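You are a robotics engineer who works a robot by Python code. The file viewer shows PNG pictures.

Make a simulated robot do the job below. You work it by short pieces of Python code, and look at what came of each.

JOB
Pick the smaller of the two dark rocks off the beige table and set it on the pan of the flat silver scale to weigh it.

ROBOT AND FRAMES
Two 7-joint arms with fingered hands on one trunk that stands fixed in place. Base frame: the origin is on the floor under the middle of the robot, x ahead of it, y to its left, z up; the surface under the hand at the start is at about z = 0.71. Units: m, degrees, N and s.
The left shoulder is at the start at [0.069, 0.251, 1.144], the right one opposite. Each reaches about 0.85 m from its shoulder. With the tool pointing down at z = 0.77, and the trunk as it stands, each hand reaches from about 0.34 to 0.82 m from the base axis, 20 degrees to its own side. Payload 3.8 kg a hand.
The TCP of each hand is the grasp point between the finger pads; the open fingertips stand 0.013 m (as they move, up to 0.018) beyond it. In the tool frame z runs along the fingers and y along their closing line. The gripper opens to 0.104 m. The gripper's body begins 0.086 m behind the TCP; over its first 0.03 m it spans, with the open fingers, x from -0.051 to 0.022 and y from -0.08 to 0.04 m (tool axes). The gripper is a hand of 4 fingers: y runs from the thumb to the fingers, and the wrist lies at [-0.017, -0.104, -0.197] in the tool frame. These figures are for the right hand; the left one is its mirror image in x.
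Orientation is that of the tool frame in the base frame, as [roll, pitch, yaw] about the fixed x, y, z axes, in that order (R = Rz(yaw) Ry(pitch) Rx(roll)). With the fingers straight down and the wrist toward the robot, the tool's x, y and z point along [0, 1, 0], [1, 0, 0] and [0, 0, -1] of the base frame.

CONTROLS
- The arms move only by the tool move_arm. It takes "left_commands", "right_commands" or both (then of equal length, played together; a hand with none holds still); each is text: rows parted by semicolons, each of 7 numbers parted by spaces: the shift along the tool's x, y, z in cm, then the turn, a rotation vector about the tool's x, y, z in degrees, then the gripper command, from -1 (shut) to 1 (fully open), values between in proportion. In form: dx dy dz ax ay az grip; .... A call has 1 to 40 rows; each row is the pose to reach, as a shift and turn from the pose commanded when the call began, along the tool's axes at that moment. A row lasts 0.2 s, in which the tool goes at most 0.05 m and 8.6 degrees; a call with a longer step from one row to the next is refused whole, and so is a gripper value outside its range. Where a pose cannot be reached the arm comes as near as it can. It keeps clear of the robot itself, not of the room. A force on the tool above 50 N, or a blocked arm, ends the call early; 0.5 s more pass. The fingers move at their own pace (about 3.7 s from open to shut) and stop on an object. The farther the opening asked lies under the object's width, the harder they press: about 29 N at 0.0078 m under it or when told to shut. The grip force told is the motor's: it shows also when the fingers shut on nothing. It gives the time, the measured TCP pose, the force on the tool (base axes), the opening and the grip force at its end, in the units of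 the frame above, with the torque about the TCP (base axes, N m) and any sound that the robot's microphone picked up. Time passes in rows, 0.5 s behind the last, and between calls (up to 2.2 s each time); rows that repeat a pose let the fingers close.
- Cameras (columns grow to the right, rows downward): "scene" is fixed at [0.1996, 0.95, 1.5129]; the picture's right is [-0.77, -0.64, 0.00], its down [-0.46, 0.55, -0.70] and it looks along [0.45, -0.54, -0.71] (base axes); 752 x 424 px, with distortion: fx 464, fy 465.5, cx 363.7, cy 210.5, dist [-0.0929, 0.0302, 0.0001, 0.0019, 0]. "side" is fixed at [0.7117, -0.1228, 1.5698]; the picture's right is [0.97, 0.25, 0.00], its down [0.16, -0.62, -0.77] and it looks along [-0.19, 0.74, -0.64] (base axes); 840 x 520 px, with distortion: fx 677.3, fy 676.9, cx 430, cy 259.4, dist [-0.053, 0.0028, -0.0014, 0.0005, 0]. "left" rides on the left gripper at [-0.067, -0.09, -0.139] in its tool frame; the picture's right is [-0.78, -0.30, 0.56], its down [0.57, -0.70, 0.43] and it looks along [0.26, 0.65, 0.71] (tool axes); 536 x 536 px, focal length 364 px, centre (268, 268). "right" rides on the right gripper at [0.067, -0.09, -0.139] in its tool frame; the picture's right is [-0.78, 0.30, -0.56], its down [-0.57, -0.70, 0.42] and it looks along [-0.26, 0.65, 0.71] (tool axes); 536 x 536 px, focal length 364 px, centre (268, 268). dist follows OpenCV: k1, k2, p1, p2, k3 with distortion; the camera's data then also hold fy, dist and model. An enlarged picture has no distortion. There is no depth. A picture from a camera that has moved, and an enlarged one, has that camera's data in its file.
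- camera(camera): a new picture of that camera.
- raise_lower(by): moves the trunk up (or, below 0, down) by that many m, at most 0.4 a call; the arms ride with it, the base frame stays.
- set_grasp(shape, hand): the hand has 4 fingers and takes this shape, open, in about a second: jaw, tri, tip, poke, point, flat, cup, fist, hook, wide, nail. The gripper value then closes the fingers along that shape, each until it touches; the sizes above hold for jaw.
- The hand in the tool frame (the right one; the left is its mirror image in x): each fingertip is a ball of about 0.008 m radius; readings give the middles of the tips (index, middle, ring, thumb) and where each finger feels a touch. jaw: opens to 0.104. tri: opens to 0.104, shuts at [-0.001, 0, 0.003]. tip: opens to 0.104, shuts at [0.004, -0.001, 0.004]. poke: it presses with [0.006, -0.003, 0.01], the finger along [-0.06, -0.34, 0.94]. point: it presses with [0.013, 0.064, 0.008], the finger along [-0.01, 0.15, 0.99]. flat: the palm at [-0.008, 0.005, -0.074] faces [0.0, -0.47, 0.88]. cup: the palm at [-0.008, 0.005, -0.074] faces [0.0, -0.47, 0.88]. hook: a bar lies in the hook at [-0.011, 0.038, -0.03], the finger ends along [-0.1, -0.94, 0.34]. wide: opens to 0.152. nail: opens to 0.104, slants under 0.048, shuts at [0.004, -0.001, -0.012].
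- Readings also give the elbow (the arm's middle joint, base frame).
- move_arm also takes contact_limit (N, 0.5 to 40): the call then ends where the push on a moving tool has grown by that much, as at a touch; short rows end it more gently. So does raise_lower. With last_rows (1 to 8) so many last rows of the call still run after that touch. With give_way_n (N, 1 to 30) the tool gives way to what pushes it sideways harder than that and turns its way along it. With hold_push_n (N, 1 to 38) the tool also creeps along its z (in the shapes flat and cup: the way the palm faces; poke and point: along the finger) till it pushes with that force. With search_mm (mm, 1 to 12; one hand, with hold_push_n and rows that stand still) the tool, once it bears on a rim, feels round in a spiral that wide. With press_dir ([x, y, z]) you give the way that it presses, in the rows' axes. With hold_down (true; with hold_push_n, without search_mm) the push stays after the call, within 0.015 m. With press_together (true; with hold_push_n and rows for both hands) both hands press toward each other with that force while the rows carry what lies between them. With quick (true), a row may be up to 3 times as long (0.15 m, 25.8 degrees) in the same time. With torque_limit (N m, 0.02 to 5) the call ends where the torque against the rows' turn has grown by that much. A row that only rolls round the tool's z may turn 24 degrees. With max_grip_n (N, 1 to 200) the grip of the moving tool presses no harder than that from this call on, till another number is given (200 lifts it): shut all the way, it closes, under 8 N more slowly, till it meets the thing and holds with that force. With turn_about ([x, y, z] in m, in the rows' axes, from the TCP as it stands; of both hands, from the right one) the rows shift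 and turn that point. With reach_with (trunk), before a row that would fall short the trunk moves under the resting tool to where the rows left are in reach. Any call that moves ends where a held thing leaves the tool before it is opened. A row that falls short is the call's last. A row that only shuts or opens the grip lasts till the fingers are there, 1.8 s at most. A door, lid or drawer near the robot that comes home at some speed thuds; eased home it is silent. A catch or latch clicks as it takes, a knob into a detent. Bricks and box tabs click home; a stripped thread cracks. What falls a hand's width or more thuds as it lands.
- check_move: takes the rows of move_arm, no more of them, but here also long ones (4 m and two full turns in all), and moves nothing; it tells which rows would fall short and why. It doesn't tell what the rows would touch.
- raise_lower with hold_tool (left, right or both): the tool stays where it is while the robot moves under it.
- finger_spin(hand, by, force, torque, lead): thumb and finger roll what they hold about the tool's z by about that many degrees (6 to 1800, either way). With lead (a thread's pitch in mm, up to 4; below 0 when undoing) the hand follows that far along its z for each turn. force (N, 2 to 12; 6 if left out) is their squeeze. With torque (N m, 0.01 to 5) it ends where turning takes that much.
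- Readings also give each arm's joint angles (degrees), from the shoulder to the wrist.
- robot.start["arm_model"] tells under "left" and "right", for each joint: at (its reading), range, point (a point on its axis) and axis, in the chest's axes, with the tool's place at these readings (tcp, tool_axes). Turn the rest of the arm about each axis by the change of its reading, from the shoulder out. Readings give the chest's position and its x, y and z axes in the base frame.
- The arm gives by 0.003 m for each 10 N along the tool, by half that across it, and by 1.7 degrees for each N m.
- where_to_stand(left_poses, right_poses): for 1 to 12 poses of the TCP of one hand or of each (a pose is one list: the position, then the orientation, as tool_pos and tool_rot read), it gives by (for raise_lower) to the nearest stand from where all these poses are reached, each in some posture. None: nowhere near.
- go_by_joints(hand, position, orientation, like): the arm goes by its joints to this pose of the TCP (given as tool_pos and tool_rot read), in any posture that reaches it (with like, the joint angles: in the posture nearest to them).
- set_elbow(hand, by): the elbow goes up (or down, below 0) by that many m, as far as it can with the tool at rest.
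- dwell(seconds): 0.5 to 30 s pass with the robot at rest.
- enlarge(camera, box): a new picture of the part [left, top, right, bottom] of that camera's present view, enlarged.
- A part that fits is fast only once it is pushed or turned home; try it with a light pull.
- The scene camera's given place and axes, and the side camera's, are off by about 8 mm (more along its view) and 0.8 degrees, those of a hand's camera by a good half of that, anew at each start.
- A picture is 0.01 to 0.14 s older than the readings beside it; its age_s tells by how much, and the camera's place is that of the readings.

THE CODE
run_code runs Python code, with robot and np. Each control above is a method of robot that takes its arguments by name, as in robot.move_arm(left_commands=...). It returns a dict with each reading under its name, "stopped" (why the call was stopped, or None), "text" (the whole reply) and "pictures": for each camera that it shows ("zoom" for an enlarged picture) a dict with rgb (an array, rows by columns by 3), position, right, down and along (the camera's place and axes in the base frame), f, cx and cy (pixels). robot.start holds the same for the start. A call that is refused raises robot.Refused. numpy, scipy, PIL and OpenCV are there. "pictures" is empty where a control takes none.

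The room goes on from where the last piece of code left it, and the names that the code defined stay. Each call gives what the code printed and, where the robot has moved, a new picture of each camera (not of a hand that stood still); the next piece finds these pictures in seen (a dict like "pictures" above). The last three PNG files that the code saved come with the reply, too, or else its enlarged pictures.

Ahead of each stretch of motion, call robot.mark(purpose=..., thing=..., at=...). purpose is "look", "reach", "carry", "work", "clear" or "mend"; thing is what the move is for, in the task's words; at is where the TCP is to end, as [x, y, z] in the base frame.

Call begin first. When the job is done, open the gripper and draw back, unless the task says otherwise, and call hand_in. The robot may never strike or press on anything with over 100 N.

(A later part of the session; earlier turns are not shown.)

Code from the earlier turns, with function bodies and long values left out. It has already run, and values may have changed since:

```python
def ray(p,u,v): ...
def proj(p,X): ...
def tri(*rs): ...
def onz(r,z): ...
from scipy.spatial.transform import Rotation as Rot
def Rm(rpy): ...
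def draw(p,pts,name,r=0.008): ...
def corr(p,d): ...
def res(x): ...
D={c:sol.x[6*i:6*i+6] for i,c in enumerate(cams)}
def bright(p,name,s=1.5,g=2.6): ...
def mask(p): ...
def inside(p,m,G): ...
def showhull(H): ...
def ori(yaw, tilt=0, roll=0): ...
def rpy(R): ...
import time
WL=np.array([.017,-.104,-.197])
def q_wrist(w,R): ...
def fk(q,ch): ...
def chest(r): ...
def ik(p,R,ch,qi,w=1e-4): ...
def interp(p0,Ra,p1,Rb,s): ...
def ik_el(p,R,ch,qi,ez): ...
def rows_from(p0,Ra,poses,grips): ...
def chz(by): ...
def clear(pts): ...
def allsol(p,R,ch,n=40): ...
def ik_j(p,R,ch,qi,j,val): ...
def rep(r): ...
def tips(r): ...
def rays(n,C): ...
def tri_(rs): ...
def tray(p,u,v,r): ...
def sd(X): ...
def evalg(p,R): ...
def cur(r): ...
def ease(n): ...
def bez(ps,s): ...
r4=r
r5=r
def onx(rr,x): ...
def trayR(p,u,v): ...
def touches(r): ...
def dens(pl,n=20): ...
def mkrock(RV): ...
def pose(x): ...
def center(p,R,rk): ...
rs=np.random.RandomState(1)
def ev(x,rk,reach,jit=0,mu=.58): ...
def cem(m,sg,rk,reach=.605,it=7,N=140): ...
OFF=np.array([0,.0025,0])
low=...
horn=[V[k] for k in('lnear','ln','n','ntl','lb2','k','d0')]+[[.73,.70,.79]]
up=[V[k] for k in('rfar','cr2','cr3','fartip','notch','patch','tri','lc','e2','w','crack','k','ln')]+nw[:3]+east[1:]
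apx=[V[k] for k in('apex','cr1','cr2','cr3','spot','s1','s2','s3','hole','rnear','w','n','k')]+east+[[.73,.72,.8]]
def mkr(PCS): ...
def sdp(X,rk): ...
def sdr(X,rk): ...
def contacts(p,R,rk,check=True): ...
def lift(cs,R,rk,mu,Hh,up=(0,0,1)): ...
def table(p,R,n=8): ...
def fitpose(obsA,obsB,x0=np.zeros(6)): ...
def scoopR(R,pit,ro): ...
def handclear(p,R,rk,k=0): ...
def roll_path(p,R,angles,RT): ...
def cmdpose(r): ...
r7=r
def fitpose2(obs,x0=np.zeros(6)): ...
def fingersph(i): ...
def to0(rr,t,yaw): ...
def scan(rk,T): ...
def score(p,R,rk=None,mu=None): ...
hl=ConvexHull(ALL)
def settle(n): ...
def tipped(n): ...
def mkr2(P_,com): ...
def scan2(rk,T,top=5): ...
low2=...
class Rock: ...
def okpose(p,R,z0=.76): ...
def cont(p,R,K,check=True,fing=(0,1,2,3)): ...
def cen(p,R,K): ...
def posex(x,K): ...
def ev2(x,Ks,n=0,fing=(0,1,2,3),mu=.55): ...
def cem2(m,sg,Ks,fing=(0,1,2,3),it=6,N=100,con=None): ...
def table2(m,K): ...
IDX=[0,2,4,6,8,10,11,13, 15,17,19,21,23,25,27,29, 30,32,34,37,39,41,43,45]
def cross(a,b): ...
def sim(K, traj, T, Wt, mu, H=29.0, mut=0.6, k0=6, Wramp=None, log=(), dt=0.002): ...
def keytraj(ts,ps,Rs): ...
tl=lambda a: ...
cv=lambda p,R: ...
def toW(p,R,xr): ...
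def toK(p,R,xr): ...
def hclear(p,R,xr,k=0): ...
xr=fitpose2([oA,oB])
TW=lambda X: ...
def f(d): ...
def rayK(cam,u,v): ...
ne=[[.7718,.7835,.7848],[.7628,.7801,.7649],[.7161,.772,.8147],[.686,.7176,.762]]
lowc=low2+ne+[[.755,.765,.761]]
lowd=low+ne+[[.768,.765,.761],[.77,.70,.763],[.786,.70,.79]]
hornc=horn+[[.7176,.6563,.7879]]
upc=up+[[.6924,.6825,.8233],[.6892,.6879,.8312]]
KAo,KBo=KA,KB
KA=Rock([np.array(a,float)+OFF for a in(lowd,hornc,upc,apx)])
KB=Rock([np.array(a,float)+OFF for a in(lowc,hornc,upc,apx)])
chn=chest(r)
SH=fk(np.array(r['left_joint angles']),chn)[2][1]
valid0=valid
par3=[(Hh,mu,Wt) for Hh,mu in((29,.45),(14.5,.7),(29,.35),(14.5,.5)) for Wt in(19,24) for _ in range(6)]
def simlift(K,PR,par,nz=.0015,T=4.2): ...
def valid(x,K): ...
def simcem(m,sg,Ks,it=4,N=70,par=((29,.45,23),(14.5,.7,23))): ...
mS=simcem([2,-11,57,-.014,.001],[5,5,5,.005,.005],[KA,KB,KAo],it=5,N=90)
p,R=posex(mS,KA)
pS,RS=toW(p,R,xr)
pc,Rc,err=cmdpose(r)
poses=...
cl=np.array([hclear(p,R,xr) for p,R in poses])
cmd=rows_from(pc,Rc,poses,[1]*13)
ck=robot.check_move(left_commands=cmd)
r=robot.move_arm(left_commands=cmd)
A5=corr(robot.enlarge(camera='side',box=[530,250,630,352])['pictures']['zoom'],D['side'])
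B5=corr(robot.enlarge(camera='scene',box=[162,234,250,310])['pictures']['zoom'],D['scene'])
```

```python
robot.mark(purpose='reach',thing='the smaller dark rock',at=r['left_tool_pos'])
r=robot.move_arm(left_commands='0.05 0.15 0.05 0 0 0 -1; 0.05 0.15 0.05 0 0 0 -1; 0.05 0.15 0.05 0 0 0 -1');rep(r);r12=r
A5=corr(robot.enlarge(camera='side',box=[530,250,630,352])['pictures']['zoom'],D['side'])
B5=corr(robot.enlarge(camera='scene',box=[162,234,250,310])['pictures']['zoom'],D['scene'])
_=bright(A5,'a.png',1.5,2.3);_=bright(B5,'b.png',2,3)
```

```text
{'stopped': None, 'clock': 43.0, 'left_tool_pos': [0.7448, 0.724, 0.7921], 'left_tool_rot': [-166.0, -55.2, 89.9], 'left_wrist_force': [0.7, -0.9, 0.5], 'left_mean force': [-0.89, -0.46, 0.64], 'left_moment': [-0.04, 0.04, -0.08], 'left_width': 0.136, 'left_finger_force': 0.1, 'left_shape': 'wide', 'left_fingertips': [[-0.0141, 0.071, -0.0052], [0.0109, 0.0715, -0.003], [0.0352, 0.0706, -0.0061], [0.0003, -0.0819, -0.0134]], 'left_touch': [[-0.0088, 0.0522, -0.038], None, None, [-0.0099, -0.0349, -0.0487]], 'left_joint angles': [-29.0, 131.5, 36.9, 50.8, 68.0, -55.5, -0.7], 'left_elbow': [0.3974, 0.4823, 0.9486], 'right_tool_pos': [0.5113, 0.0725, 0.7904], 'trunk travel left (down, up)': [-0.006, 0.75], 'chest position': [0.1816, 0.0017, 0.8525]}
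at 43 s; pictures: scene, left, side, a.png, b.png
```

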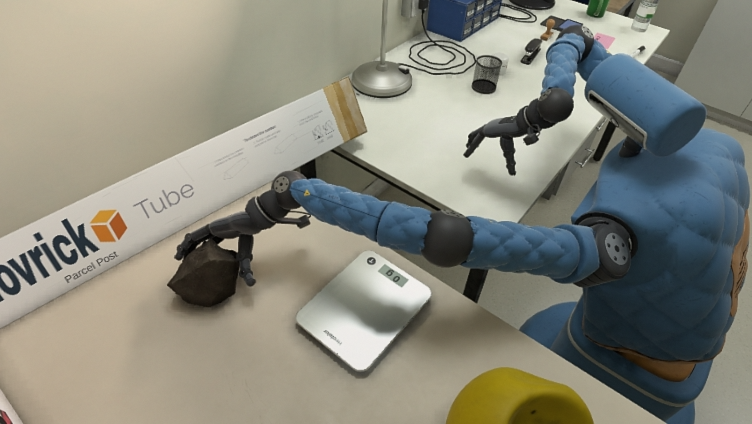

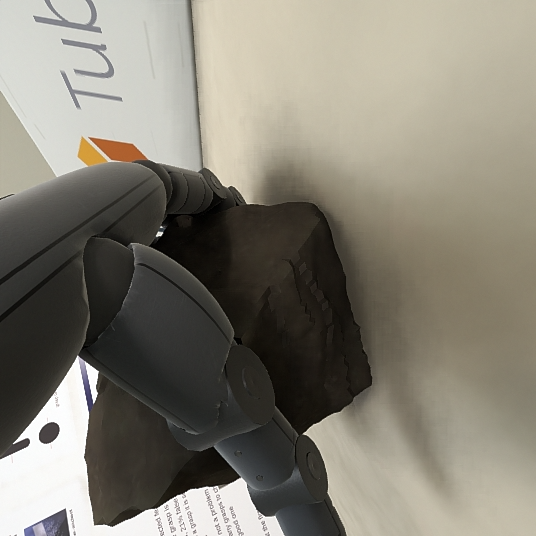

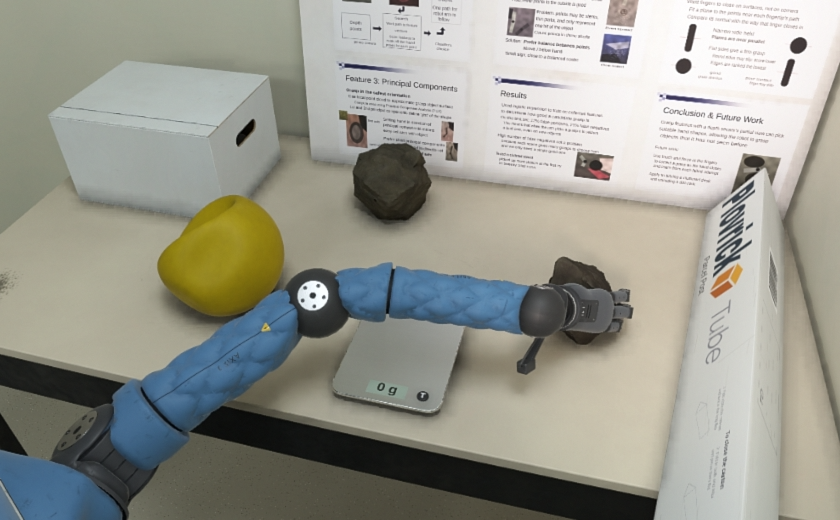

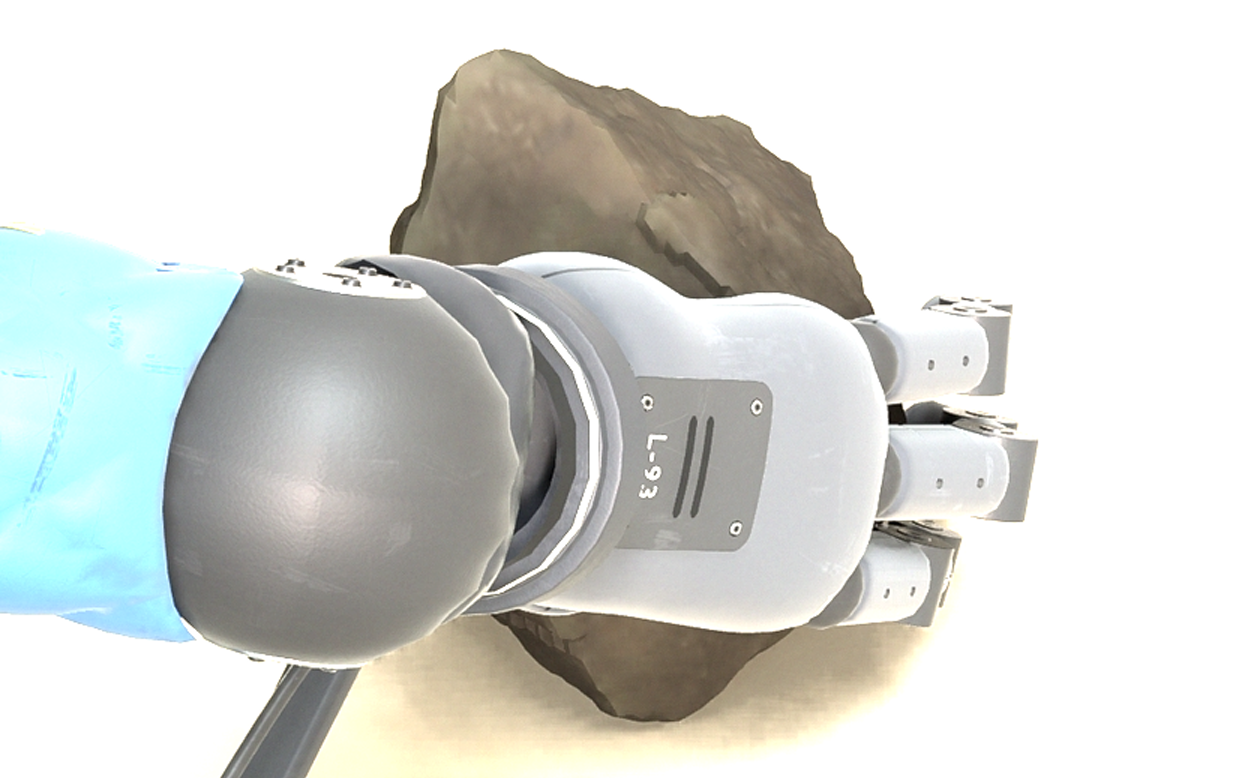

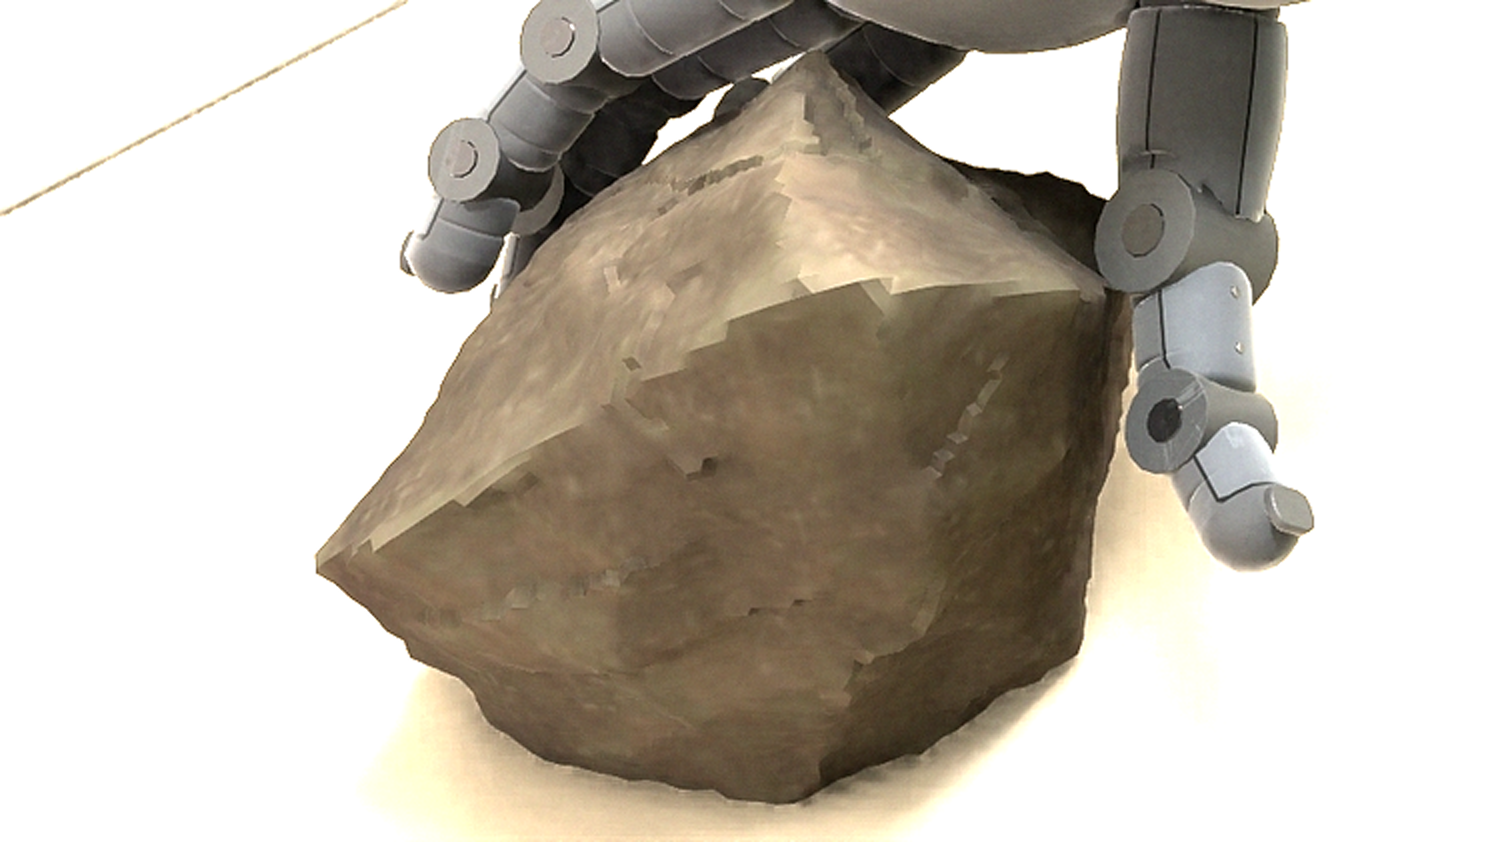

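```python
r=robot.move_arm(left_commands='0 0 0 0 0 0 -1');rep(r);r13=r
for rr in(r12,r13):
    p,R=toK(*cur(rr),xr)
    for t_ in rr['left_touch']:
        if t_ is not None:X=p+R@t_;print(X.round(4),KA.sd(X).round(4),(X@hl.equations[:,:3].T+hl.equations[:,3]).max().round(4))
A5=corr(robot.enlarge(camera='side',box=[530,250,630,352])['pictures']['zoom'],D['side'])
B5=corr(robot.enlarge(camera='scene',box=[162,234,250,310])['pictures']['zoom'],D['scene'])
C5=robot.enlarge(camera='left',box=[70,160,430,520])['pictures']['zoom']
_=bright(A5,'a.png',1.5,2.3);_=bright(B5,'b.png',2,3);_=bright(C5,'c.png',2,4)
```

```text
{'stopped': None, 'clock': 43.7, 'left_tool_pos': [0.7477, 0.7225, 0.7923], 'left_tool_rot': [-165.9, -55.1, 89.5], 'left_wrist_force': [1.4, -0.8, 0.3], 'left_mean force': [0.7, -0.52, 0.39], 'left_moment': [-0.07, -0.03, -0.19], 'left_width': 0.1298, 'left_finger_force': 28.9, 'left_shape': 'wide', 'left_fingertips': [[-0.0133, 0.0667, -0.0023], [0.0115, 0.0649, 0.0017], [0.0346, 0.0607, -0.0018], [0.0008, -0.0774, -0.0095]], 'left_touch': [[-0.0091, 0.0516, -0.0365], [0.0105, 0.0593, 0.0013], None, [-0.01, -0.0355, -0.0473]], 'left_joint angles': [-29.1, 131.5, 37.0, 50.6, 68.2, -55.4, -1.0], 'left_elbow': [0.3957, 0.479, 0.9489], 'right_tool_pos': [0.5112, 0.0725, 0.7904], 'trunk travel left (down, up)': [-0.006, 0.75], 'chest position': [0.1817, 0.0016, 0.8525]}
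[0.7805 0.6806 0.7987] -0.0003 -0.0002
[0.6951 0.6699 0.8158] 0.0038 -0.0008
[0.7821 0.6793 0.7979] 0.0019 0.0016
[0.7888 0.7217 0.7919] 0.0042 0.0067
[0.6967 0.6692 0.8153] 0.0021 -0.002
at 44 s; pictures: scene, left, side, a.png, b.png, c.png
```

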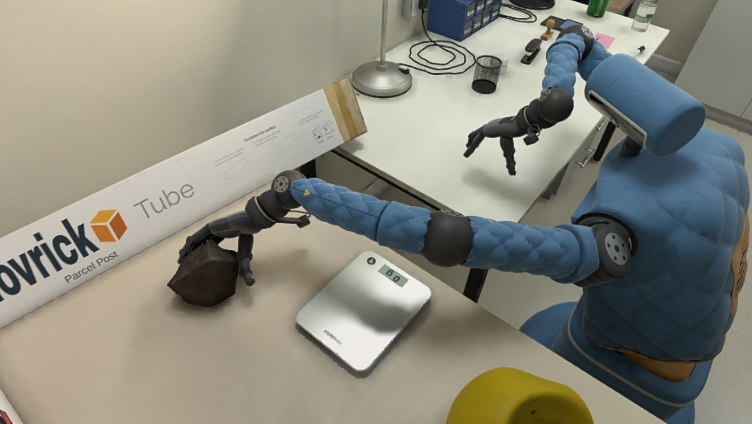

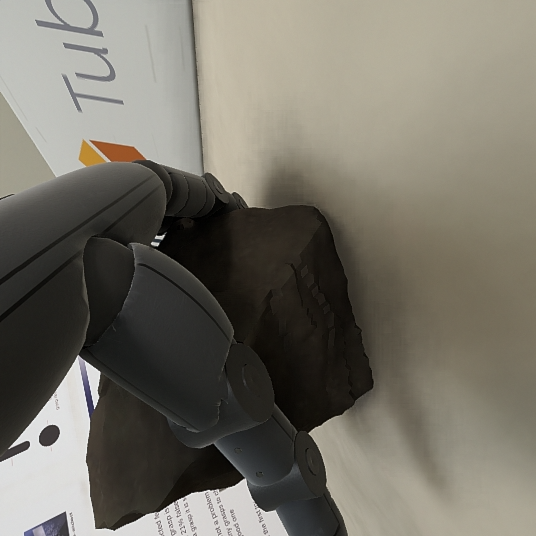

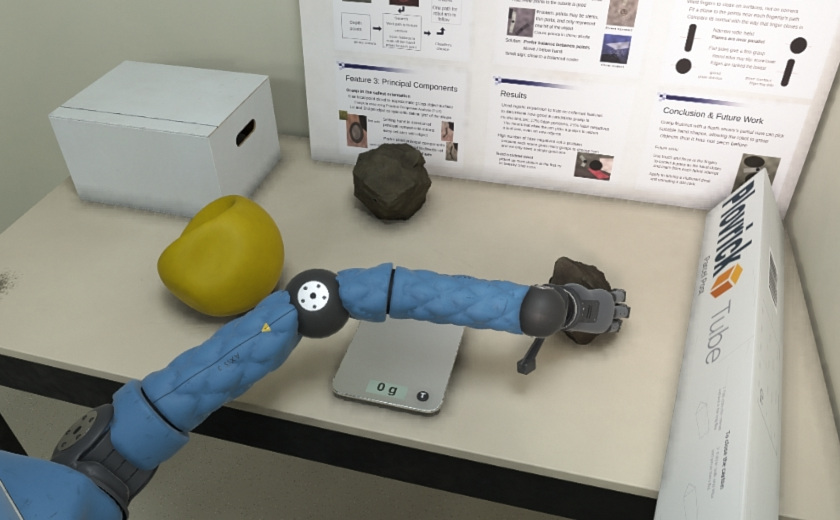

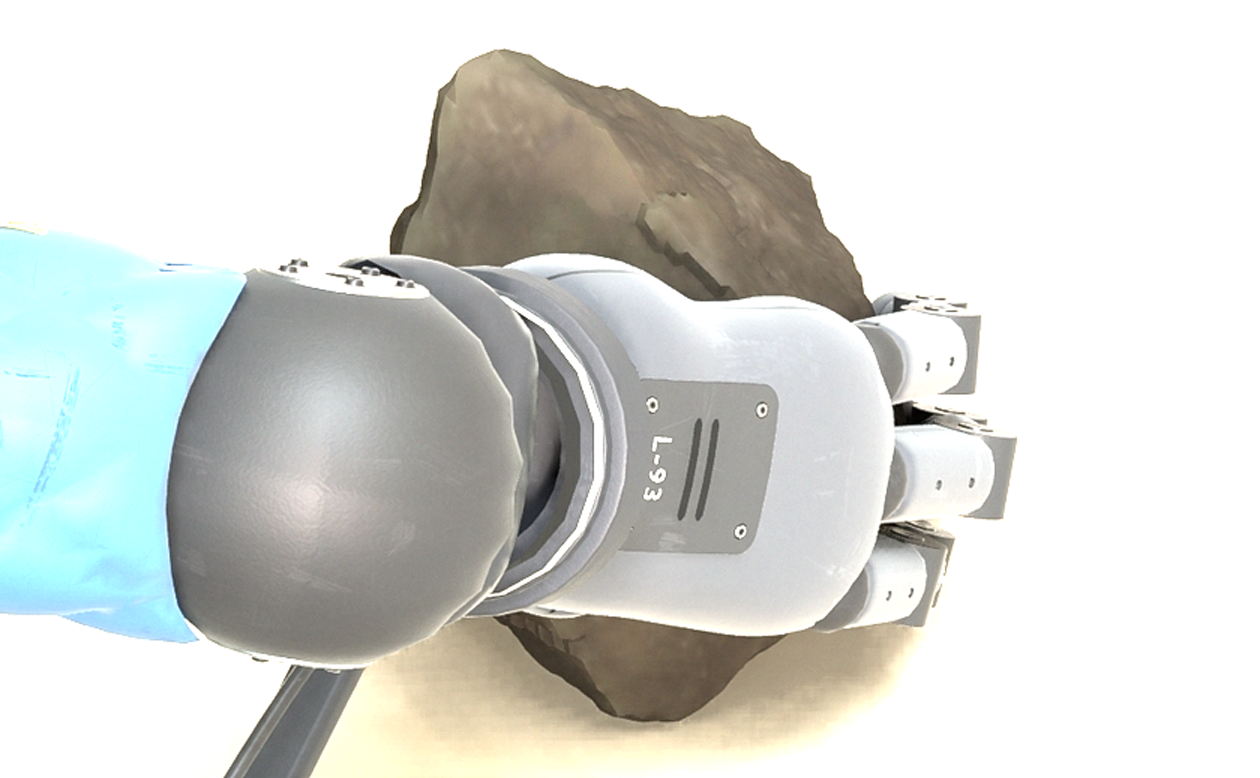

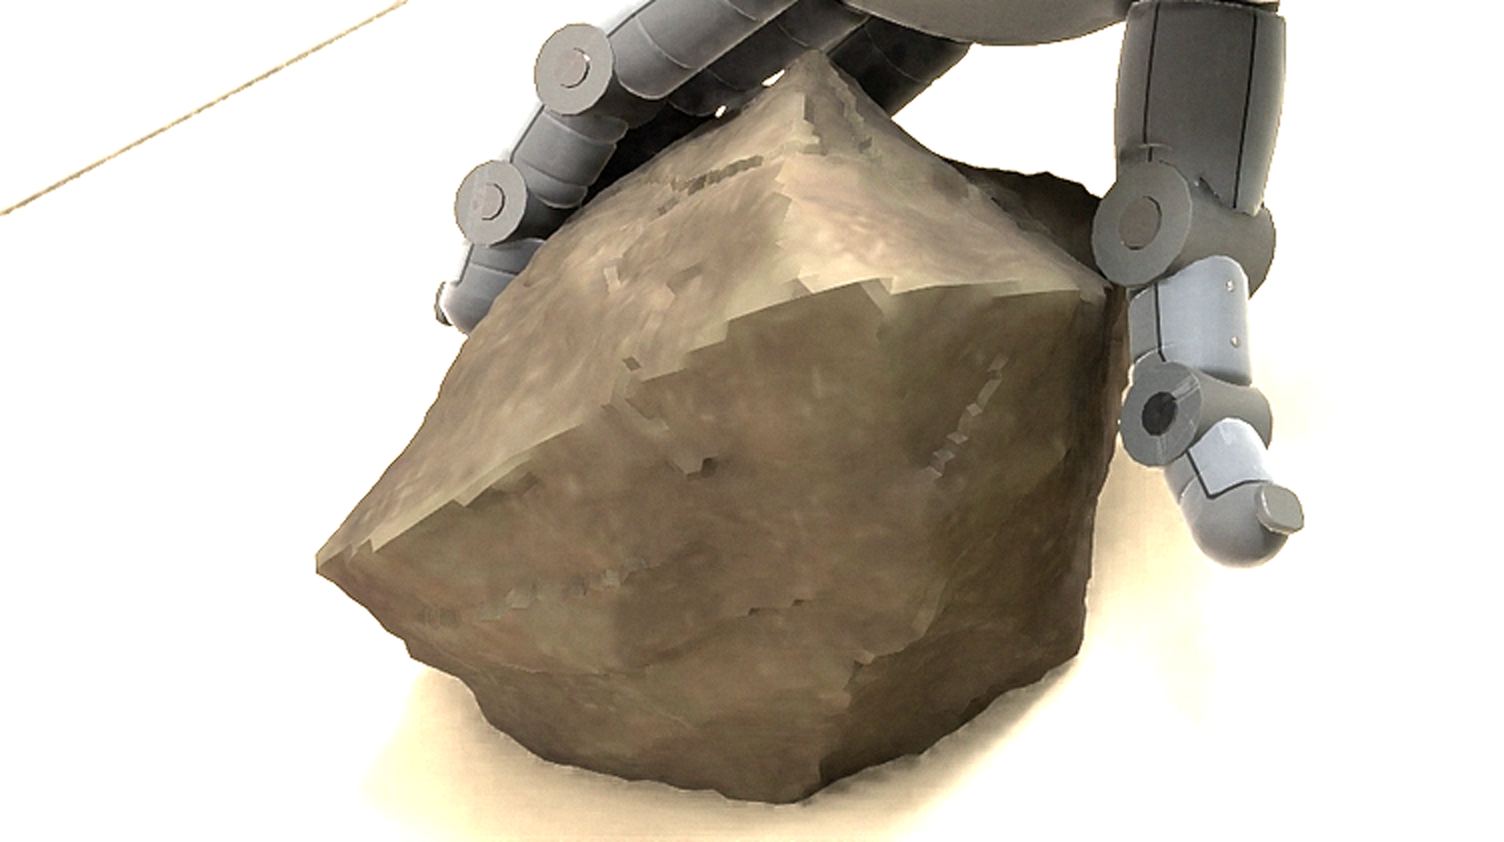

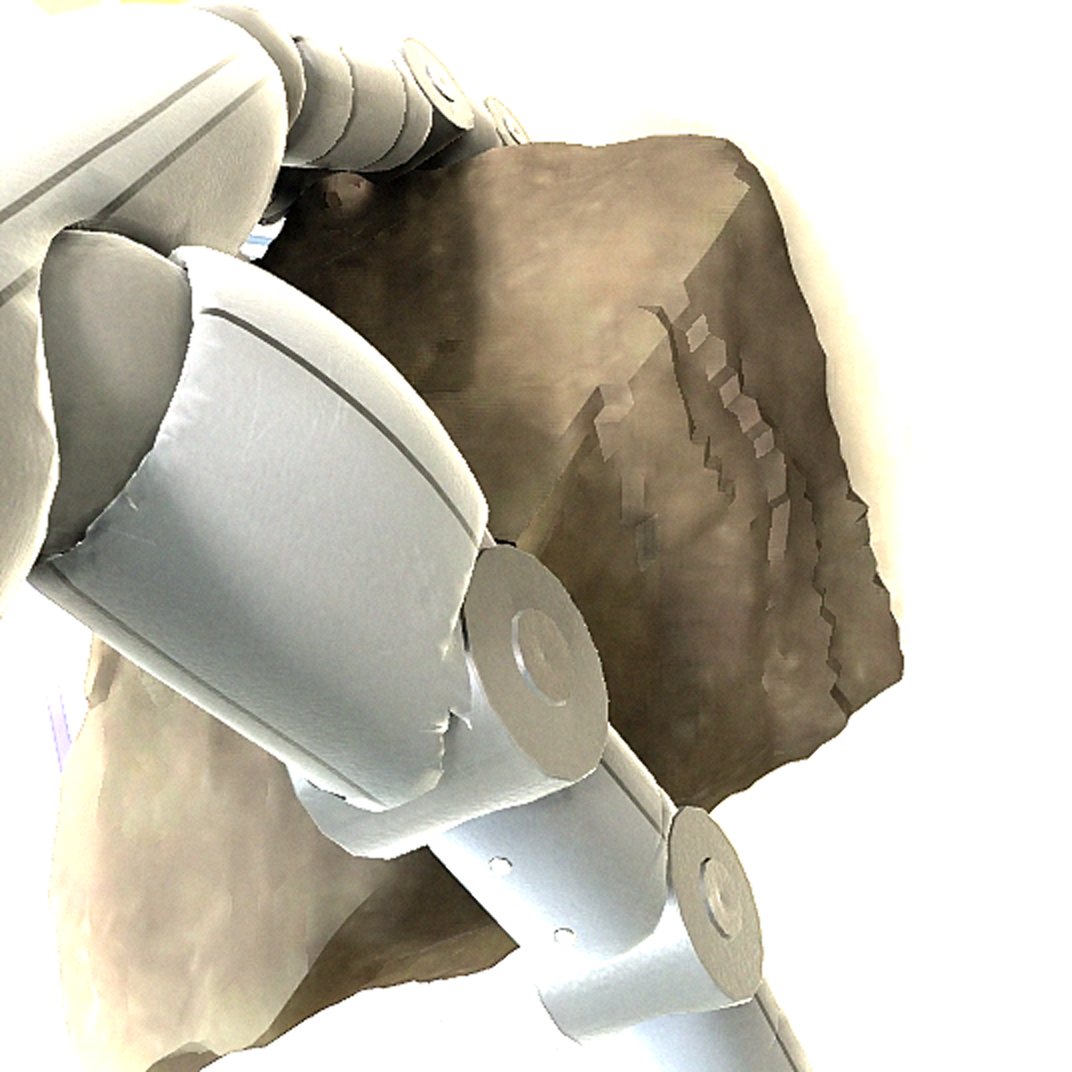

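```python
eb=[[.7875,.7195,.792],[.786,.70,.792]]
lowe=low+ne+eb+[[.768,.765,.761],[.772,.70,.763],[.774,.73,.762]];lowf=low2+ne+eb+[[.755,.765,.761]]
hornd=hornc+[[.6955,.667,.8155],[.695,.68,.822]]
PE=[np.array(a,float)+OFF for a in(lowe,hornd,upc,apx)];PF=[np.array(a,float)+OFF for a in(lowf,hornd,upc,apx)]
KE=Rock(PE);KF=Rock(PF);KH=Rock([np.vstack(PF)],com=KF.com);print(KE.com,KF.com)
for rr,t_,yw in((r4,[0,0,0],0),(r5,[.0055,-.0006,0],-2.4),(r7,[.0113,-.0014,0],1.57),(r12,[xr[0],xr[1],0],10.69),(r13,[xr[0],xr[1],0],10.69)):
    p,R=to0(rr,t_,yw);print([(KF.sd(p+R@t).round(4).item(),KH.sd(p+R@t).round(4).item()) for t in rr['left_touch'] if t is not None])
RAD=[[.010,.0085,.0072,.0055]]*3+[[.013,.0115,.008,.006]]
FS=[fingersph(i) for i in range(4)];FA=np.array([f[0] for f in FS]);FR=np.array([f[1] for f in FS]);FAs=FA[:,:,IDX];FRs=FR[:,IDX]+.0008
p,R=toK(*cur(r13),xr)
for K in(KE,KF,KH):
    print([(c[0],c[1].round(3).tolist(),c[2].round(2).tolist(),int(c[4])) for c in cont(p,R,K,False)])
    ok,sl,ro=simlift(K,[(p,R)],par3);print(ok[0].reshape(8,6).sum(1),(sl[0].reshape(8,6).mean(1)*1e3).round(0),ro[0].reshape(8,6).mean(1).round(0))
KA=KH
def valid(x,K):
    p,R=posex(x,K)
    if p is None or not okpose(p,R):return None
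    cs=cont(p,R,K)
    return (p,R) if cs and len(cs)==4 else None
t=time.time()
mS2=simcem([0,-15,55,-.014,.001],[10,10,10,.007,.006],[KE,KH],it=4,N=100,par=((29,.45,21),(14.5,.7,21)));print(time.time()-t)
mG1=simcem([160,-2,55,-.014,.005],[8,8,8,.006,.005],[KE,KH],it=3,N=70)
mG3=simcem([-42,-3,-48,-.011,.008],[8,10,12,.006,.006],[KE,KH],it=3,N=70);print(time.time()-t)
```

```text
[0.73434565 0.72364381 0.80632673] [0.73333037 0.72358362 0.8073551 ]
[(0.0006000000284984708, 0.00039999998989515007), (-0.0017000000225380063, -0.0017000000225380063), (-0.0012000000569969416, -0.0012000000569969416), (-0.000699999975040555, -0.0026000000070780516)]
[(0.0005000000237487257, -0.0012000000569969416), (-0.00139999995008111, -0.00430000014603138), (-0.0032999999821186066, -0.0032999999821186066), (9.999999747378752e-05, -0.0013000000035390258)]
[(-0.0005000000237487257, -0.0005000000237487257), (-0.0010000000474974513, -0.0010000000474974513), (-0.0013000000035390258, -0.0013000000035390258), (-0.0010999999940395355, -0.002400000113993883)]
[(-0.0003000000142492354, -0.0003000000142492354), (0.0007999999797903001, -0.0010999999940395355)]
[(0.0019000000320374966, 0.0019000000320374966), (0.0017000000225380063, 0.0017000000225380063), (-0.0008999999845400453, -0.0024999999441206455)]
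[(0, [0.782, 0.683, 0.795], [-0.72, 0.56, 0.41], 15), (1, [0.787, 0.723, 0.792], [-0.9700000286102295, -0.009999999776482582, 0.25], 26), (2, [0.787, 0.733, 0.812], [-0.9900000095367432, -0.11999999731779099, 0.03999999910593033], 29), (3, [0.696, 0.67, 0.816], [0.7300000190734863, 0.3100000023841858, -0.6100000143051147], 4)]
[2 0 1 0 0 0 0 0] [17. 20. 19. 20. 26. 30. 25. 30.] [16. 19. 20. 19. 21. 17. 18. 13.]
[(0, [0.782, 0.683, 0.795], [-0.72, 0.56, 0.4], 15), (1, [0.787, 0.723, 0.793], [-0.9399999976158142, -0.009999999776482582, 0.3400000035762787], 26), (2, [0.787, 0.733, 0.812], [-0.9900000095367432, -0.11999999731779099, 0.03999999910593033], 29), (3, [0.696, 0.67, 0.816], [0.7300000190734863, 0.3100000023841858, -0.6100000143051147], 4)]
[0 0 1 0 0 0 0 0] [20. 19. 20. 20. 25. 30. 24. 30.] [21. 20. 20. 19. 21. 17. 19. 14.]
[(0, [0.782, 0.683, 0.795], [-0.72, 0.56, 0.4], 15), (1, [0.787, 0.723, 0.793], [-0.9399999976158142, -0.009999999776482582, 0.3400000035762787], 26), (2, [0.787, 0.733, 0.812], [-0.9900000095367432, -0.11999999731779099, 0.03999999910593033], 29), (3, [0.696, 0.672, 0.821], [0.7900000214576721, 0.5799999833106995, -0.20999999344348907], 0)]
[0 0 0 0 0 0 0 0] [24. 23. 20. 20. 31. 30. 27. 30.] [22. 20. 22. 20. 21. 20. 20. 16.]
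0 valid 0.27 ok [0.06 0.01 0.   0.  ] [-3.216 -9.035 55.47  -0.017 -0.002] [-0.38 -0.35 -0.34 -0.3   0.06]
1 valid 0.74 ok [0.11 0.04 0.01 0.  ] [-5.253 -8.377 52.095 -0.019 -0.   ] [-0.33 -0.32 -0.32 -0.32  0.35]
2 valid 0.76 ok [0.34 0.14 0.   0.  ] [-4.712 -9.619 53.847 -0.019 -0.002] [-0.01 -0.01  0.02  0.02  0.06]
3 valid 0.85 ok [0.52 0.27 0.03 0.  ] [-6.005 -9.048 51.624 -0.022 -0.003] [0.   0.01 0.03 0.04 0.41]
72.5790479183197
0 valid 0.65 ok [0.54 0.47 0.5  0.46] [160.566  -2.014  54.201  -0.014   0.008] [0.86 0.87 0.87 0.88 0.89]
1 valid 0.93 ok [0.97 0.96 0.94 0.96] [160.193  -3.464  54.726  -0.014   0.008] [0.88 0.89 0.89 0.89 0.9 ]
2 valid 0.95 ok [1.   1.   0.99 0.99] [158.826  -5.094  52.324  -0.016   0.007] [0.9  0.9  0.9  0.91 0.91]
0 valid 0.56 ok [0.   0.09 0.01 0.01] [-48.699  -0.474 -42.119  -0.011   0.007] [-0.33 -0.33 -0.32 -0.3  -0.29]
1 valid 0.74 ok [0.01 0.07 0.06 0.07] [-48.38   -1.444 -45.057  -0.008   0.007] [-0.28 -0.01  0.06  0.08  0.84]
2 valid 0.78 ok [0.04 0.14 0.03 0.04] [-44.744  -3.489 -39.63   -0.01    0.009] [-0.09  0.01  0.05  0.06  0.82]
154.13974714279175
at 44 s; pictures: none, as the robot has not moved
```

```python
lowg=lowe+[[.786,.72,.778],[.784,.70,.78],[.782,.75,.782],[.78,.72,.762]]
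KG=Rock([np.vstack([np.array(a,float)+OFF for a in(lowg,hornd,upc,apx)])],com=KE.com+[.001,0,0])
p,R=posex(mG1,KH);print(p,hclear(p,R,np.zeros(6)))
for c in cont(p,R,KH,False):print('    ',c[0],c[1].round(3),c[2].round(2),int(c[3]),int(c[4]))
for K in(KE,KH,KG):
    ok,sl,ro=simlift(K,[(p,R)],par3,nz=.0025);print(ok[0].reshape(8,6).sum(1),(sl[0].reshape(8,6).mean(1)*1e3).round(0),ro[0].reshape(8,6).mean(1).round(0))
t=time.time();XS=[];PR=[]
while len(XS)<3000:
    x=[rs.uniform(-180,180),rs.uniform(-30,35),rs.uniform(-85,66),rs.uniform(-.028,.02),rs.uniform(-.012,.025)];v=valid0(x,KH)
    if v:XS.append(x);PR.append(v)
XS=np.array(XS);good=[]
for a in range(0,len(XS),250):
    ok,sl,ro=simlift(KH,PR[a:a+250],[(29,.47,19)],nz=0);good+=list(a+np.where(ok[:,0]&(sl[:,0]<.02))[0])
print(len(good),time.time()-t)
sc=sum(simlift(K,[PR[i] for i in good],[(29,.45,20),(29,.45,24),(14.5,.7,20),(14.5,.7,24)])[0].sum(1) for K in(KE,KH))
for i in sorted(range(len(good)),key=lambda i:XS[good[i],0]):
    if sc[i]>=2:print(sc[i],XS[good[i]].round(3))
```

```text
[0.74795505 0.72256201 0.79204402] [0.01  0.014 0.011 0.009 0.008 0.014]
     0 [0.703 0.761 0.787] [ 0.61 -0.79  0.05] 30 17
     1 [0.686 0.742 0.796] [ 0.96 -0.25  0.14] 45 18
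     2 [0.684 0.742 0.826] [ 0.95 -0.27  0.18] 34 18
     3 [0.788 0.713 0.801] [-0.99  0.08  0.08] 36 44
[6 6 6 6 4 4 0 0] [ 5.  8.  5.  7. 22. 23. 39. 42.] [2. 3. 2. 5. 5. 5. 8. 2.]
[6 6 6 6 4 0 4 0] [ 7.  6.  5.  5. 25. 48. 17. 43.] [ 2.  3.  3.  4.  9. 11.  6.  5.]
[6 6 6 6 4 0 3 0] [ 6.  6.  5.  6. 21. 49. 23. 41.] [2. 3. 2. 4. 4. 5. 6. 3.]
48 205.0403413772583
2 [-49.181   2.658 -25.481   0.002   0.01 ]
3 [-45.845  -8.852 -52.841  -0.01    0.012]
6 [-45.795  -2.606 -35.5    -0.015   0.006]
5 [-37.784  12.019 -30.792  -0.009   0.02 ]
3 [-35.772  -6.605 -51.272  -0.014   0.012]
2 [127.344  22.263  49.494  -0.011  -0.002]
2 [131.046  14.768  47.223   0.      0.007]
3 [144.223  -8.004  41.872  -0.017   0.01 ]
3 [144.821  -2.773  37.463  -0.016   0.007]
4 [147.35   -4.263  35.946  -0.016   0.011]
8 [150.541   1.352  45.454  -0.017   0.012]
5 [151.407  -5.134  53.405  -0.017   0.002]
7 [152.659   5.783  46.074  -0.011   0.014]
4 [152.776   7.003  44.536  -0.009   0.014]
6 [154.291   8.645  44.815  -0.018   0.013]
6 [155.646   5.053  39.396  -0.017   0.01 ]
4 [155.708   6.852  54.573  -0.014   0.007]
4 [156.322  -2.979  35.841  -0.021   0.001]
3 [157.251  -8.653  61.606  -0.008  -0.007]
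7 [157.897  -0.129  36.21   -0.021   0.007]
8 [159.001   2.681  52.73   -0.021   0.008]
6 [159.758   6.127  56.346  -0.003   0.007]
8 [159.768  -2.612  58.599  -0.015   0.015]
3 [159.936   2.167  38.562  -0.01   -0.004]
3 [160.196 -11.264  40.313  -0.014   0.004]
6 [160.493  -3.728  49.392  -0.01    0.007]
5 [162.465   3.178  46.454  -0.024   0.003]
7 [162.802 -11.032  59.69   -0.013   0.002]
3 [163.424  -7.428  55.799  -0.02   -0.003]
3 [164.809   7.187  45.976  -0.009  -0.002]
4 [165.728  10.06   46.658  -0.004   0.004]
8 [166.481  -6.324  52.725  -0.012   0.007]
3 [167.04  -11.576  60.264  -0.012  -0.002]
6 [167.053  -3.824  40.513  -0.022   0.008]
5 [168.713  -3.481  40.984  -0.018  -0.   ]
8 [169.708  -1.055  48.718  -0.015   0.007]
4 [169.824  -9.612  51.628  -0.017   0.002]
7 [170.895  -1.644  43.498  -0.018   0.009]
5 [171.274   4.254  49.646  -0.019   0.008]
2 [171.313  -7.188  46.887  -0.012   0.001]
3 [172.045  -9.857  41.154  -0.015   0.005]
at 44 s; pictures: none, as the robot has not moved
```

```python
comW=toW(KH.com,np.eye(3),xr)[0];print(comW)
def RZ(a):return Rot.from_euler('z',a,degrees=True).as_matrix()
def stroke(p,R,yaw0,c_from,c_to,yaw1,s0,dz,n=20):
    out=[]
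    for s in np.linspace(0,1,n+1):
        a=(yaw1-yaw0)*(1-(1-s)**1.5);u=np.clip((s-s0)/(1-s0),0,1);c=bez([c_from,[c_to[0],c_from[1]-.04,c_from[2]],c_to],u)
        out.append((c+RZ(a)@(p-c_from)+[0,0,dz*min(1,s*5)],RZ(a)@R))
    return out
def reachof(ps):return max(np.linalg.norm(p+R@WL-SH) for p,R in ps)
def simstroke(K,paths,par,Tm=4.5):
    P_=np.array([[toK(p,R,xr)[0] for p,R in ps] for ps in paths for _ in par]).transpose(1,0,2);R_=np.array([[toK(p,R,xr)[1] for p,R in ps] for ps in paths for _ in par]).transpose(1,0,2,3);g=np.array(list(par)*len(paths))
    o=sim(K,keytraj([0]+list(np.linspace(2.2,2.2+Tm,len(P_))),[P_[0],*P_],[R_[0],*R_]),2.2+Tm+.31,g[:,2],g[:,1],g[:,0],mut=g[:,3:4],k0=2);e=o[round(2.5+Tm,2)]
    rv=np.degrees(Rot.from_matrix(e['Q']).as_euler('zyx'))[:,0];tilt=np.max([np.degrees(np.arccos(np.clip(v['Q'][:,2,2],-1,1))) for v in o.values()],0)
    sh=(len(paths),len(par));return rv.reshape(sh),np.linalg.norm(e['rel']-o[0]['rel'],axis=1).reshape(sh),tilt.reshape(sh),np.array([toW(x,np.eye(3),xr)[0] for x in e['x']]).reshape(*sh,3)
cT=np.array([.675,.575,comW[2]]);X=[];paths=[];t=time.time()
while len(X)<130 and time.time()-t<40:
    x=[rs.uniform(-75,-20),rs.uniform(-10,25),rs.uniform(30,62),rs.uniform(-.025,.005),rs.uniform(-.015,.015)];v=valid(x,KH)
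    if not v:continue
    p,R=toW(*v,xr)
    for y1 in range(100,40,-4):
        ps=stroke(p,R,x[0]+10.7,comW,cT,y1,.3,.003)
        if reachof(ps)<.61:X.append(x+[y1]);paths.append(ps);break
parS=[(29,.45,20,.5),(29,.45,20,.9),(14.5,.7,20,.5),(14.5,.7,20,.9)]
print(len(X));rv,sl,ti,xe=simstroke(KH,paths,parS);print(time.time()-t)
for i in np.argsort(sl.mean(1))[:20]:print(np.round(X[i],3),rv[i].round(0),(sl[i]*1e3).round(0),ti[i].round(0))
p,R=cur(r13);pa_=[stroke(p,R,11,comW,np.array([.675,y,comW[2]]),y1,0,.002) for y,y1 in((.70,40),(.66,50),(.60,55))];print([reachof(a) for a in pa_])
rv2,sl2,ti2,xe2=simstroke(KH,pa_,parS);print(rv2.round(0),(sl2*1e3).round(0),ti2.round(0),xe2.round(3)[:,:,:2].tolist(),sep='\n')
```

```text
[0.75024943 0.73247215 0.8073551 ]
130
39.003053426742554
[-42.15    5.603  51.907   0.005   0.01   72.   ] [113. 105. 113. 105.] [12. 16. 11. 14.] [2. 3. 1. 2.]
[-41.119   6.527  48.165   0.004   0.011  76.   ] [116. 108. 116. 105.] [12. 16. 12. 15.] [2. 3. 1. 3.]
[-30.567  -0.3    45.019  -0.011   0.011  72.   ] [102.  59. 102. 101.] [11. 61. 11. 11.] [1. 3. 1. 3.]
[-21.266  -5.135  45.37   -0.014   0.003  60.   ] [ 76. -86.  75.  67.] [  6. 123.  11.  18.] [ 1. 95.  7. 16.]
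[-20.007   6.674  53.069  -0.012   0.013  72.   ] [88. 92. 83. 72.] [ 12. 123.  12.  22.] [ 0. 11.  2. 30.]
[-22.432   8.788  52.944  -0.012   0.013  72.   ] [90. 84. 87. 68.] [ 11. 135.  16.  24.] [ 0. 12.  3. 41.]
[-20.467   7.206  51.234  -0.012   0.005  72.   ] [89. 86. 88. 71.] [ 10. 140.  14.  24.] [ 1. 11.  0. 34.]
[-26.091   8.387  46.484  -0.018   0.013  76.   ] [100. -22.  96. 142.] [ 10. 114.  11.  88.] [  1.   4.   2. 179.]
[-26.514   5.694  36.397  -0.022   0.012  80.   ] [105.  -8. 107. 150.] [  7. 137.   6.  76.] [  0.   1.   1. 180.]
[-34.71    4.426  50.777  -0.023   0.013  68.   ] [101.  12.  99. -36.] [  7.  93.   6. 135.] [1. 5. 1. 9.]
[-29.952   2.453  47.431  -0.021   0.007  68.   ] [ 95.  -4.  95. 141.] [  8. 147.  11.  80.] [  0.   2.   1. 179.]
[-40.679   3.835  59.161   0.001   0.004  68.   ] [108.  98. 107.  93.] [ 14.  71.  16. 166.] [ 1. 42.  2. 14.]
[-28.204  14.261  33.986   0.005   0.004  88.   ] [117.  45. 115.  63.] [ 10. 115.   9. 134.] [ 1. 64. 15. 20.]
[-57.406   2.99   54.615  -0.001  -0.012  64.   ] [113. 111.  86.  32.] [ 17.  99.  35. 158.] [ 1. 93.  9. 19.]
[-26.557  19.224  47.659  -0.008  -0.005  76.   ] [ 99. 108. 101.  86.] [  8. 117.   7. 186.] [ 1. 72.  1. 21.]
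[-24.6    23.051  46.991  -0.005  -0.001  80.   ] [104. 104. 105.  82.] [  9. 120.   7. 185.] [ 1. 81.  1. 33.]
[-39.018  21.549  49.351  -0.011   0.003  76.   ] [110. 108. 112.  85.] [ 12. 118.   9. 189.] [ 2. 76.  4. 23.]
[-22.905  17.351  46.783  -0.002   0.001  80.   ] [102.  98. 104.  86.] [  8. 130.   6. 185.] [ 1. 61.  0. 23.]
[-38.323  -7.668  59.475  -0.004  -0.002  60.   ] [92.  3. 88. -9.] [ 15. 130.  22. 164.] [1. 2. 2. 8.]
[-43.538   1.644  51.403  -0.003  -0.013  64.   ] [102. 178. 103.  -3.] [ 10. 132.  14. 175.] [  1. 177.   1.  12.]
[np.float64(0.5888248772422708), np.float64(0.6008168135821961), np.float64(0.5978399279060619)]
[[ 34.  23.  32.  11.]
 [ 46.  13.  44.  20.]
 [ 52. -23.  48. 141.]]
[[ 9. 20. 12. 28.]
 [ 7. 35. 10. 29.]
 [ 8. 72. 10. 86.]]
[[  2.   4.   2.  15.]
 [  2.   7.   2.  14.]
 [  2.   6.   2. 129.]]
[[[0.682, 0.709], [0.692, 0.722], [0.686, 0.711], [0.695, 0.725]], [[0.676, 0.671], [0.675, 0.697], [0.679, 0.673], [0.684, 0.689]], [[0.673, 0.611], [0.653, 0.667], [0.676, 0.614], [0.603, 0.645]]]
at 44 s; pictures: none, as the robot has not moved
```

```python
X2=[];paths=[]
while len(X2)<70:
    x=list(np.array([-43,6,50,.005,.010])+rs.normal(0,1,5)*[5,3,4,.004,.003]);v=valid(x,KH)
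    if not v:continue
    p,R=toW(*v,xr)
    if hclear(p,R,xr).min()<.003:continue
    for y1 in range(80,40,-2):
        ps=stroke(p,R,x[0]+10.7,comW,cT,y1,.3,.003)
        if reachof(ps)<.606:X2.append(x+[y1]);paths.append(ps);break
rv,sl,ti,xe=simstroke(KH,paths,parS);rvE,slE,tiE,xeE=simstroke(KE,paths,parS)
od=np.argsort(sl.mean(1)+slE.mean(1))
for i in od[:14]:print(np.round(X2[i],3),rv[i].round(0),(sl[i]*1e3).round(0),(slE[i]*1e3).round(0),hclear(*paths[i][0],xr))
print((np.c_[sl,slE]<.03).mean(0))
```

```text
[-36.996   7.981  50.64    0.006   0.009  76.   ] [115. 109. 114. 106.] [11. 13.  9. 11.] [11. 15.  9. 10.] [0.003 0.01  0.015 0.004 0.003 0.035]
[-39.378   3.076  54.671   0.009   0.008  70.   ] [110. 104. 111. 107.] [11. 13. 10. 11.] [11. 14.  9. 10.] [0.004 0.012 0.018 0.003 0.003 0.043]
[-36.038   7.615  46.969   0.006   0.007  78.   ] [115. 111. 117. 106.] [10. 13.  8. 12.] [10. 16.  9. 11.] [0.004 0.011 0.016 0.004 0.006 0.037]
[-38.185   6.396  49.975   0.004   0.009  74.   ] [113. 107. 114. 105.] [11. 14. 10. 13.] [11. 16. 10. 11.] [0.004 0.011 0.015 0.003 0.003 0.036]
[-35.826   6.781  49.931   0.002   0.01   74.   ] [111. 107. 111. 104.] [12. 14. 10. 14.] [12. 14. 10. 11.] [0.004 0.01  0.014 0.003 0.003 0.034]
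[-40.301   1.755  56.254   0.007   0.007  70.   ] [109. 103. 112. 105.] [13. 16. 12. 13.] [12. 12.  9. 11.] [0.004 0.011 0.018 0.003 0.003 0.039]
[-37.646   6.001  48.87   -0.      0.01   74.   ] [113. 108. 114. 108.] [13. 15. 13. 14.] [12. 16. 12. 12.] [0.004 0.009 0.012 0.003 0.003 0.033]
[-36.872   7.838  49.777   0.001   0.009  74.   ] [111. 106. 111. 104.] [11. 14. 10. 13.] [12. 27. 10. 12.] [0.004 0.01  0.013 0.004 0.004 0.032]
[-40.549   1.302  52.056  -0.001   0.008  70.   ] [112. 102. 112. 108.] [14. 28. 14. 15.] [13. 17. 12. 13.] [0.006 0.009 0.014 0.003 0.003 0.033]
[-38.937   4.877  47.52    0.001   0.008  74.   ] [114. 105. 114. 104.] [11. 16. 11. 14.] [12. 45. 11. 13.] [0.005 0.01  0.015 0.003 0.005 0.037]
[-39.735   4.62   53.06    0.011   0.008  72.   ] [113. 107. 113. 109.] [10. 13.  8. 10.] [10. 68.  8.  9.] [0.003 0.012 0.018 0.003 0.004 0.045]
[-37.726   6.358  52.292   0.005   0.007  74.   ] [112. 107. 114. 106.] [10. 13.  9. 11.] [11. 84.  9. 12.] [0.005 0.012 0.016 0.005 0.004 0.038]
[-38.843   6.254  49.26    0.001   0.008  74.   ] [113. 104. 114. 103.] [11. 16. 11. 15.] [12. 98. 11. 13.] [0.005 0.011 0.014 0.004 0.004 0.034]
[-38.673   8.681  45.621   0.001   0.01   78.   ] [117. 108. 115.  93.] [11. 16. 11. 32.] [ 11. 108.  11.  14.] [0.003 0.009 0.012 0.004 0.003 0.03 ]
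[1.         0.24285714 1.         0.4        1.         0.12857143 1.         0.45714286]
at 44 s; pictures: none, as the robot has not moved
```

```python
cT=np.array([.672,.61,comW[2]]);parS=[(29,.45,20,.55),(29,.45,21,.95),(14.5,.7,21,.95)]
m=np.array([-36,6,50,0,.007,.005]);Cv=np.diag(np.array([8,6,5,.01,.005,.002])**2)
for it in range(4):
    X2=[];paths=[]
    while len(X2)<70:
        x=list(rs.multivariate_normal(m,Cv+np.diag(np.array([1.5,1.5,1.5,.001,.001,.0005])**2)));v=valid(x[:5],KH)
        if not v:continue
        p,R=toW(*v,xr)
        if hclear(p,R,xr).min()<.004:continue
        for y1 in range(80,40,-2):
            ps=stroke(p,R,x[0]+10.7,comW,cT,y1,.3,x[5])
            if reachof(ps)<.606:X2.append(x+[y1]);paths.append(ps);break
    rv,sl,ti,xe=simstroke(KH,paths,parS);rvE,slE,tiE,xeE=simstroke(KE,paths,parS);X2=np.array(X2)
    od=np.argsort(sl.mean(1)+slE.mean(1)-np.clip(rv[:,0],0,110)*.0006);e=X2[od[:12],:6];m=e.mean(0);Cv=np.cov(e.T);print(m.round(4),(np.c_[sl,slE]<.03).mean(0).round(2))
for i in od[:6]:print(np.round(X2[i],3),rv[i].round(0),(sl[i]*1e3).round(0),(slE[i]*1e3).round(0),ti[i].round(0),hclear(*paths[i][0],xr))
mT=m
```

```text
[-34.9495   4.824   52.8954  -0.0067   0.0043   0.0044] [0.93 0.   0.01 0.91 0.01 0.04]
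[-35.2591   3.4965  53.209   -0.0063   0.0041   0.0044] [0.89 0.   0.04 0.91 0.   0.03]
[-39.3616   0.6029  54.1619  -0.0062   0.0038   0.0053] [0.89 0.   0.   0.86 0.   0.03]
[-36.7425   0.0658  53.2875  -0.0061   0.0047   0.005 ] [0.91 0.   0.03 0.91 0.   0.04]
[-39.063  -1.391  56.101  -0.002   0.004   0.005  64.   ] [104.  74.  95.] [ 12. 127.  23.] [ 13. 136.  14.] [ 1. 18. 10.] [0.009 0.009 0.018 0.005 0.004 0.03 ]
[-42.254  -3.621  57.27    0.002   0.002   0.005  62.   ] [103.  71.  99.] [ 16. 138.  15.] [ 16. 152.  38.] [ 1. 14.  2.] [0.008 0.011 0.021 0.004 0.005 0.031]
[-32.258  -2.154  50.092  -0.012   0.006   0.004  64.   ] [94. 18. 49.] [  7. 108. 165.] [10. 85. 30.] [1. 5. 8.] [0.009 0.006 0.011 0.005 0.007 0.021]
[-24.127   7.784  44.321  -0.018   0.01    0.004  72.   ] [  95. -172.  174.] [  9. 105.  89.] [34. 96. 82.] [  1. 180. 179.] [0.012 0.01  0.009 0.004 0.005 0.018]
[-40.31    0.394  56.768   0.002   0.003   0.007  64.   ] [102.  70.  68.] [ 15. 151. 153.] [17. 99. 15.] [ 3. 14. 15.] [0.008 0.011 0.02  0.006 0.006 0.036]
[-24.716   4.323  49.353  -0.016   0.007   0.005  66.   ] [89. 58. 61.] [  9. 132.  34.] [ 35.  92. 129.] [ 1.  6. 69.] [0.013 0.011 0.012 0.004 0.009 0.027]
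at 44 s; pictures: none, as the robot has not moved
```

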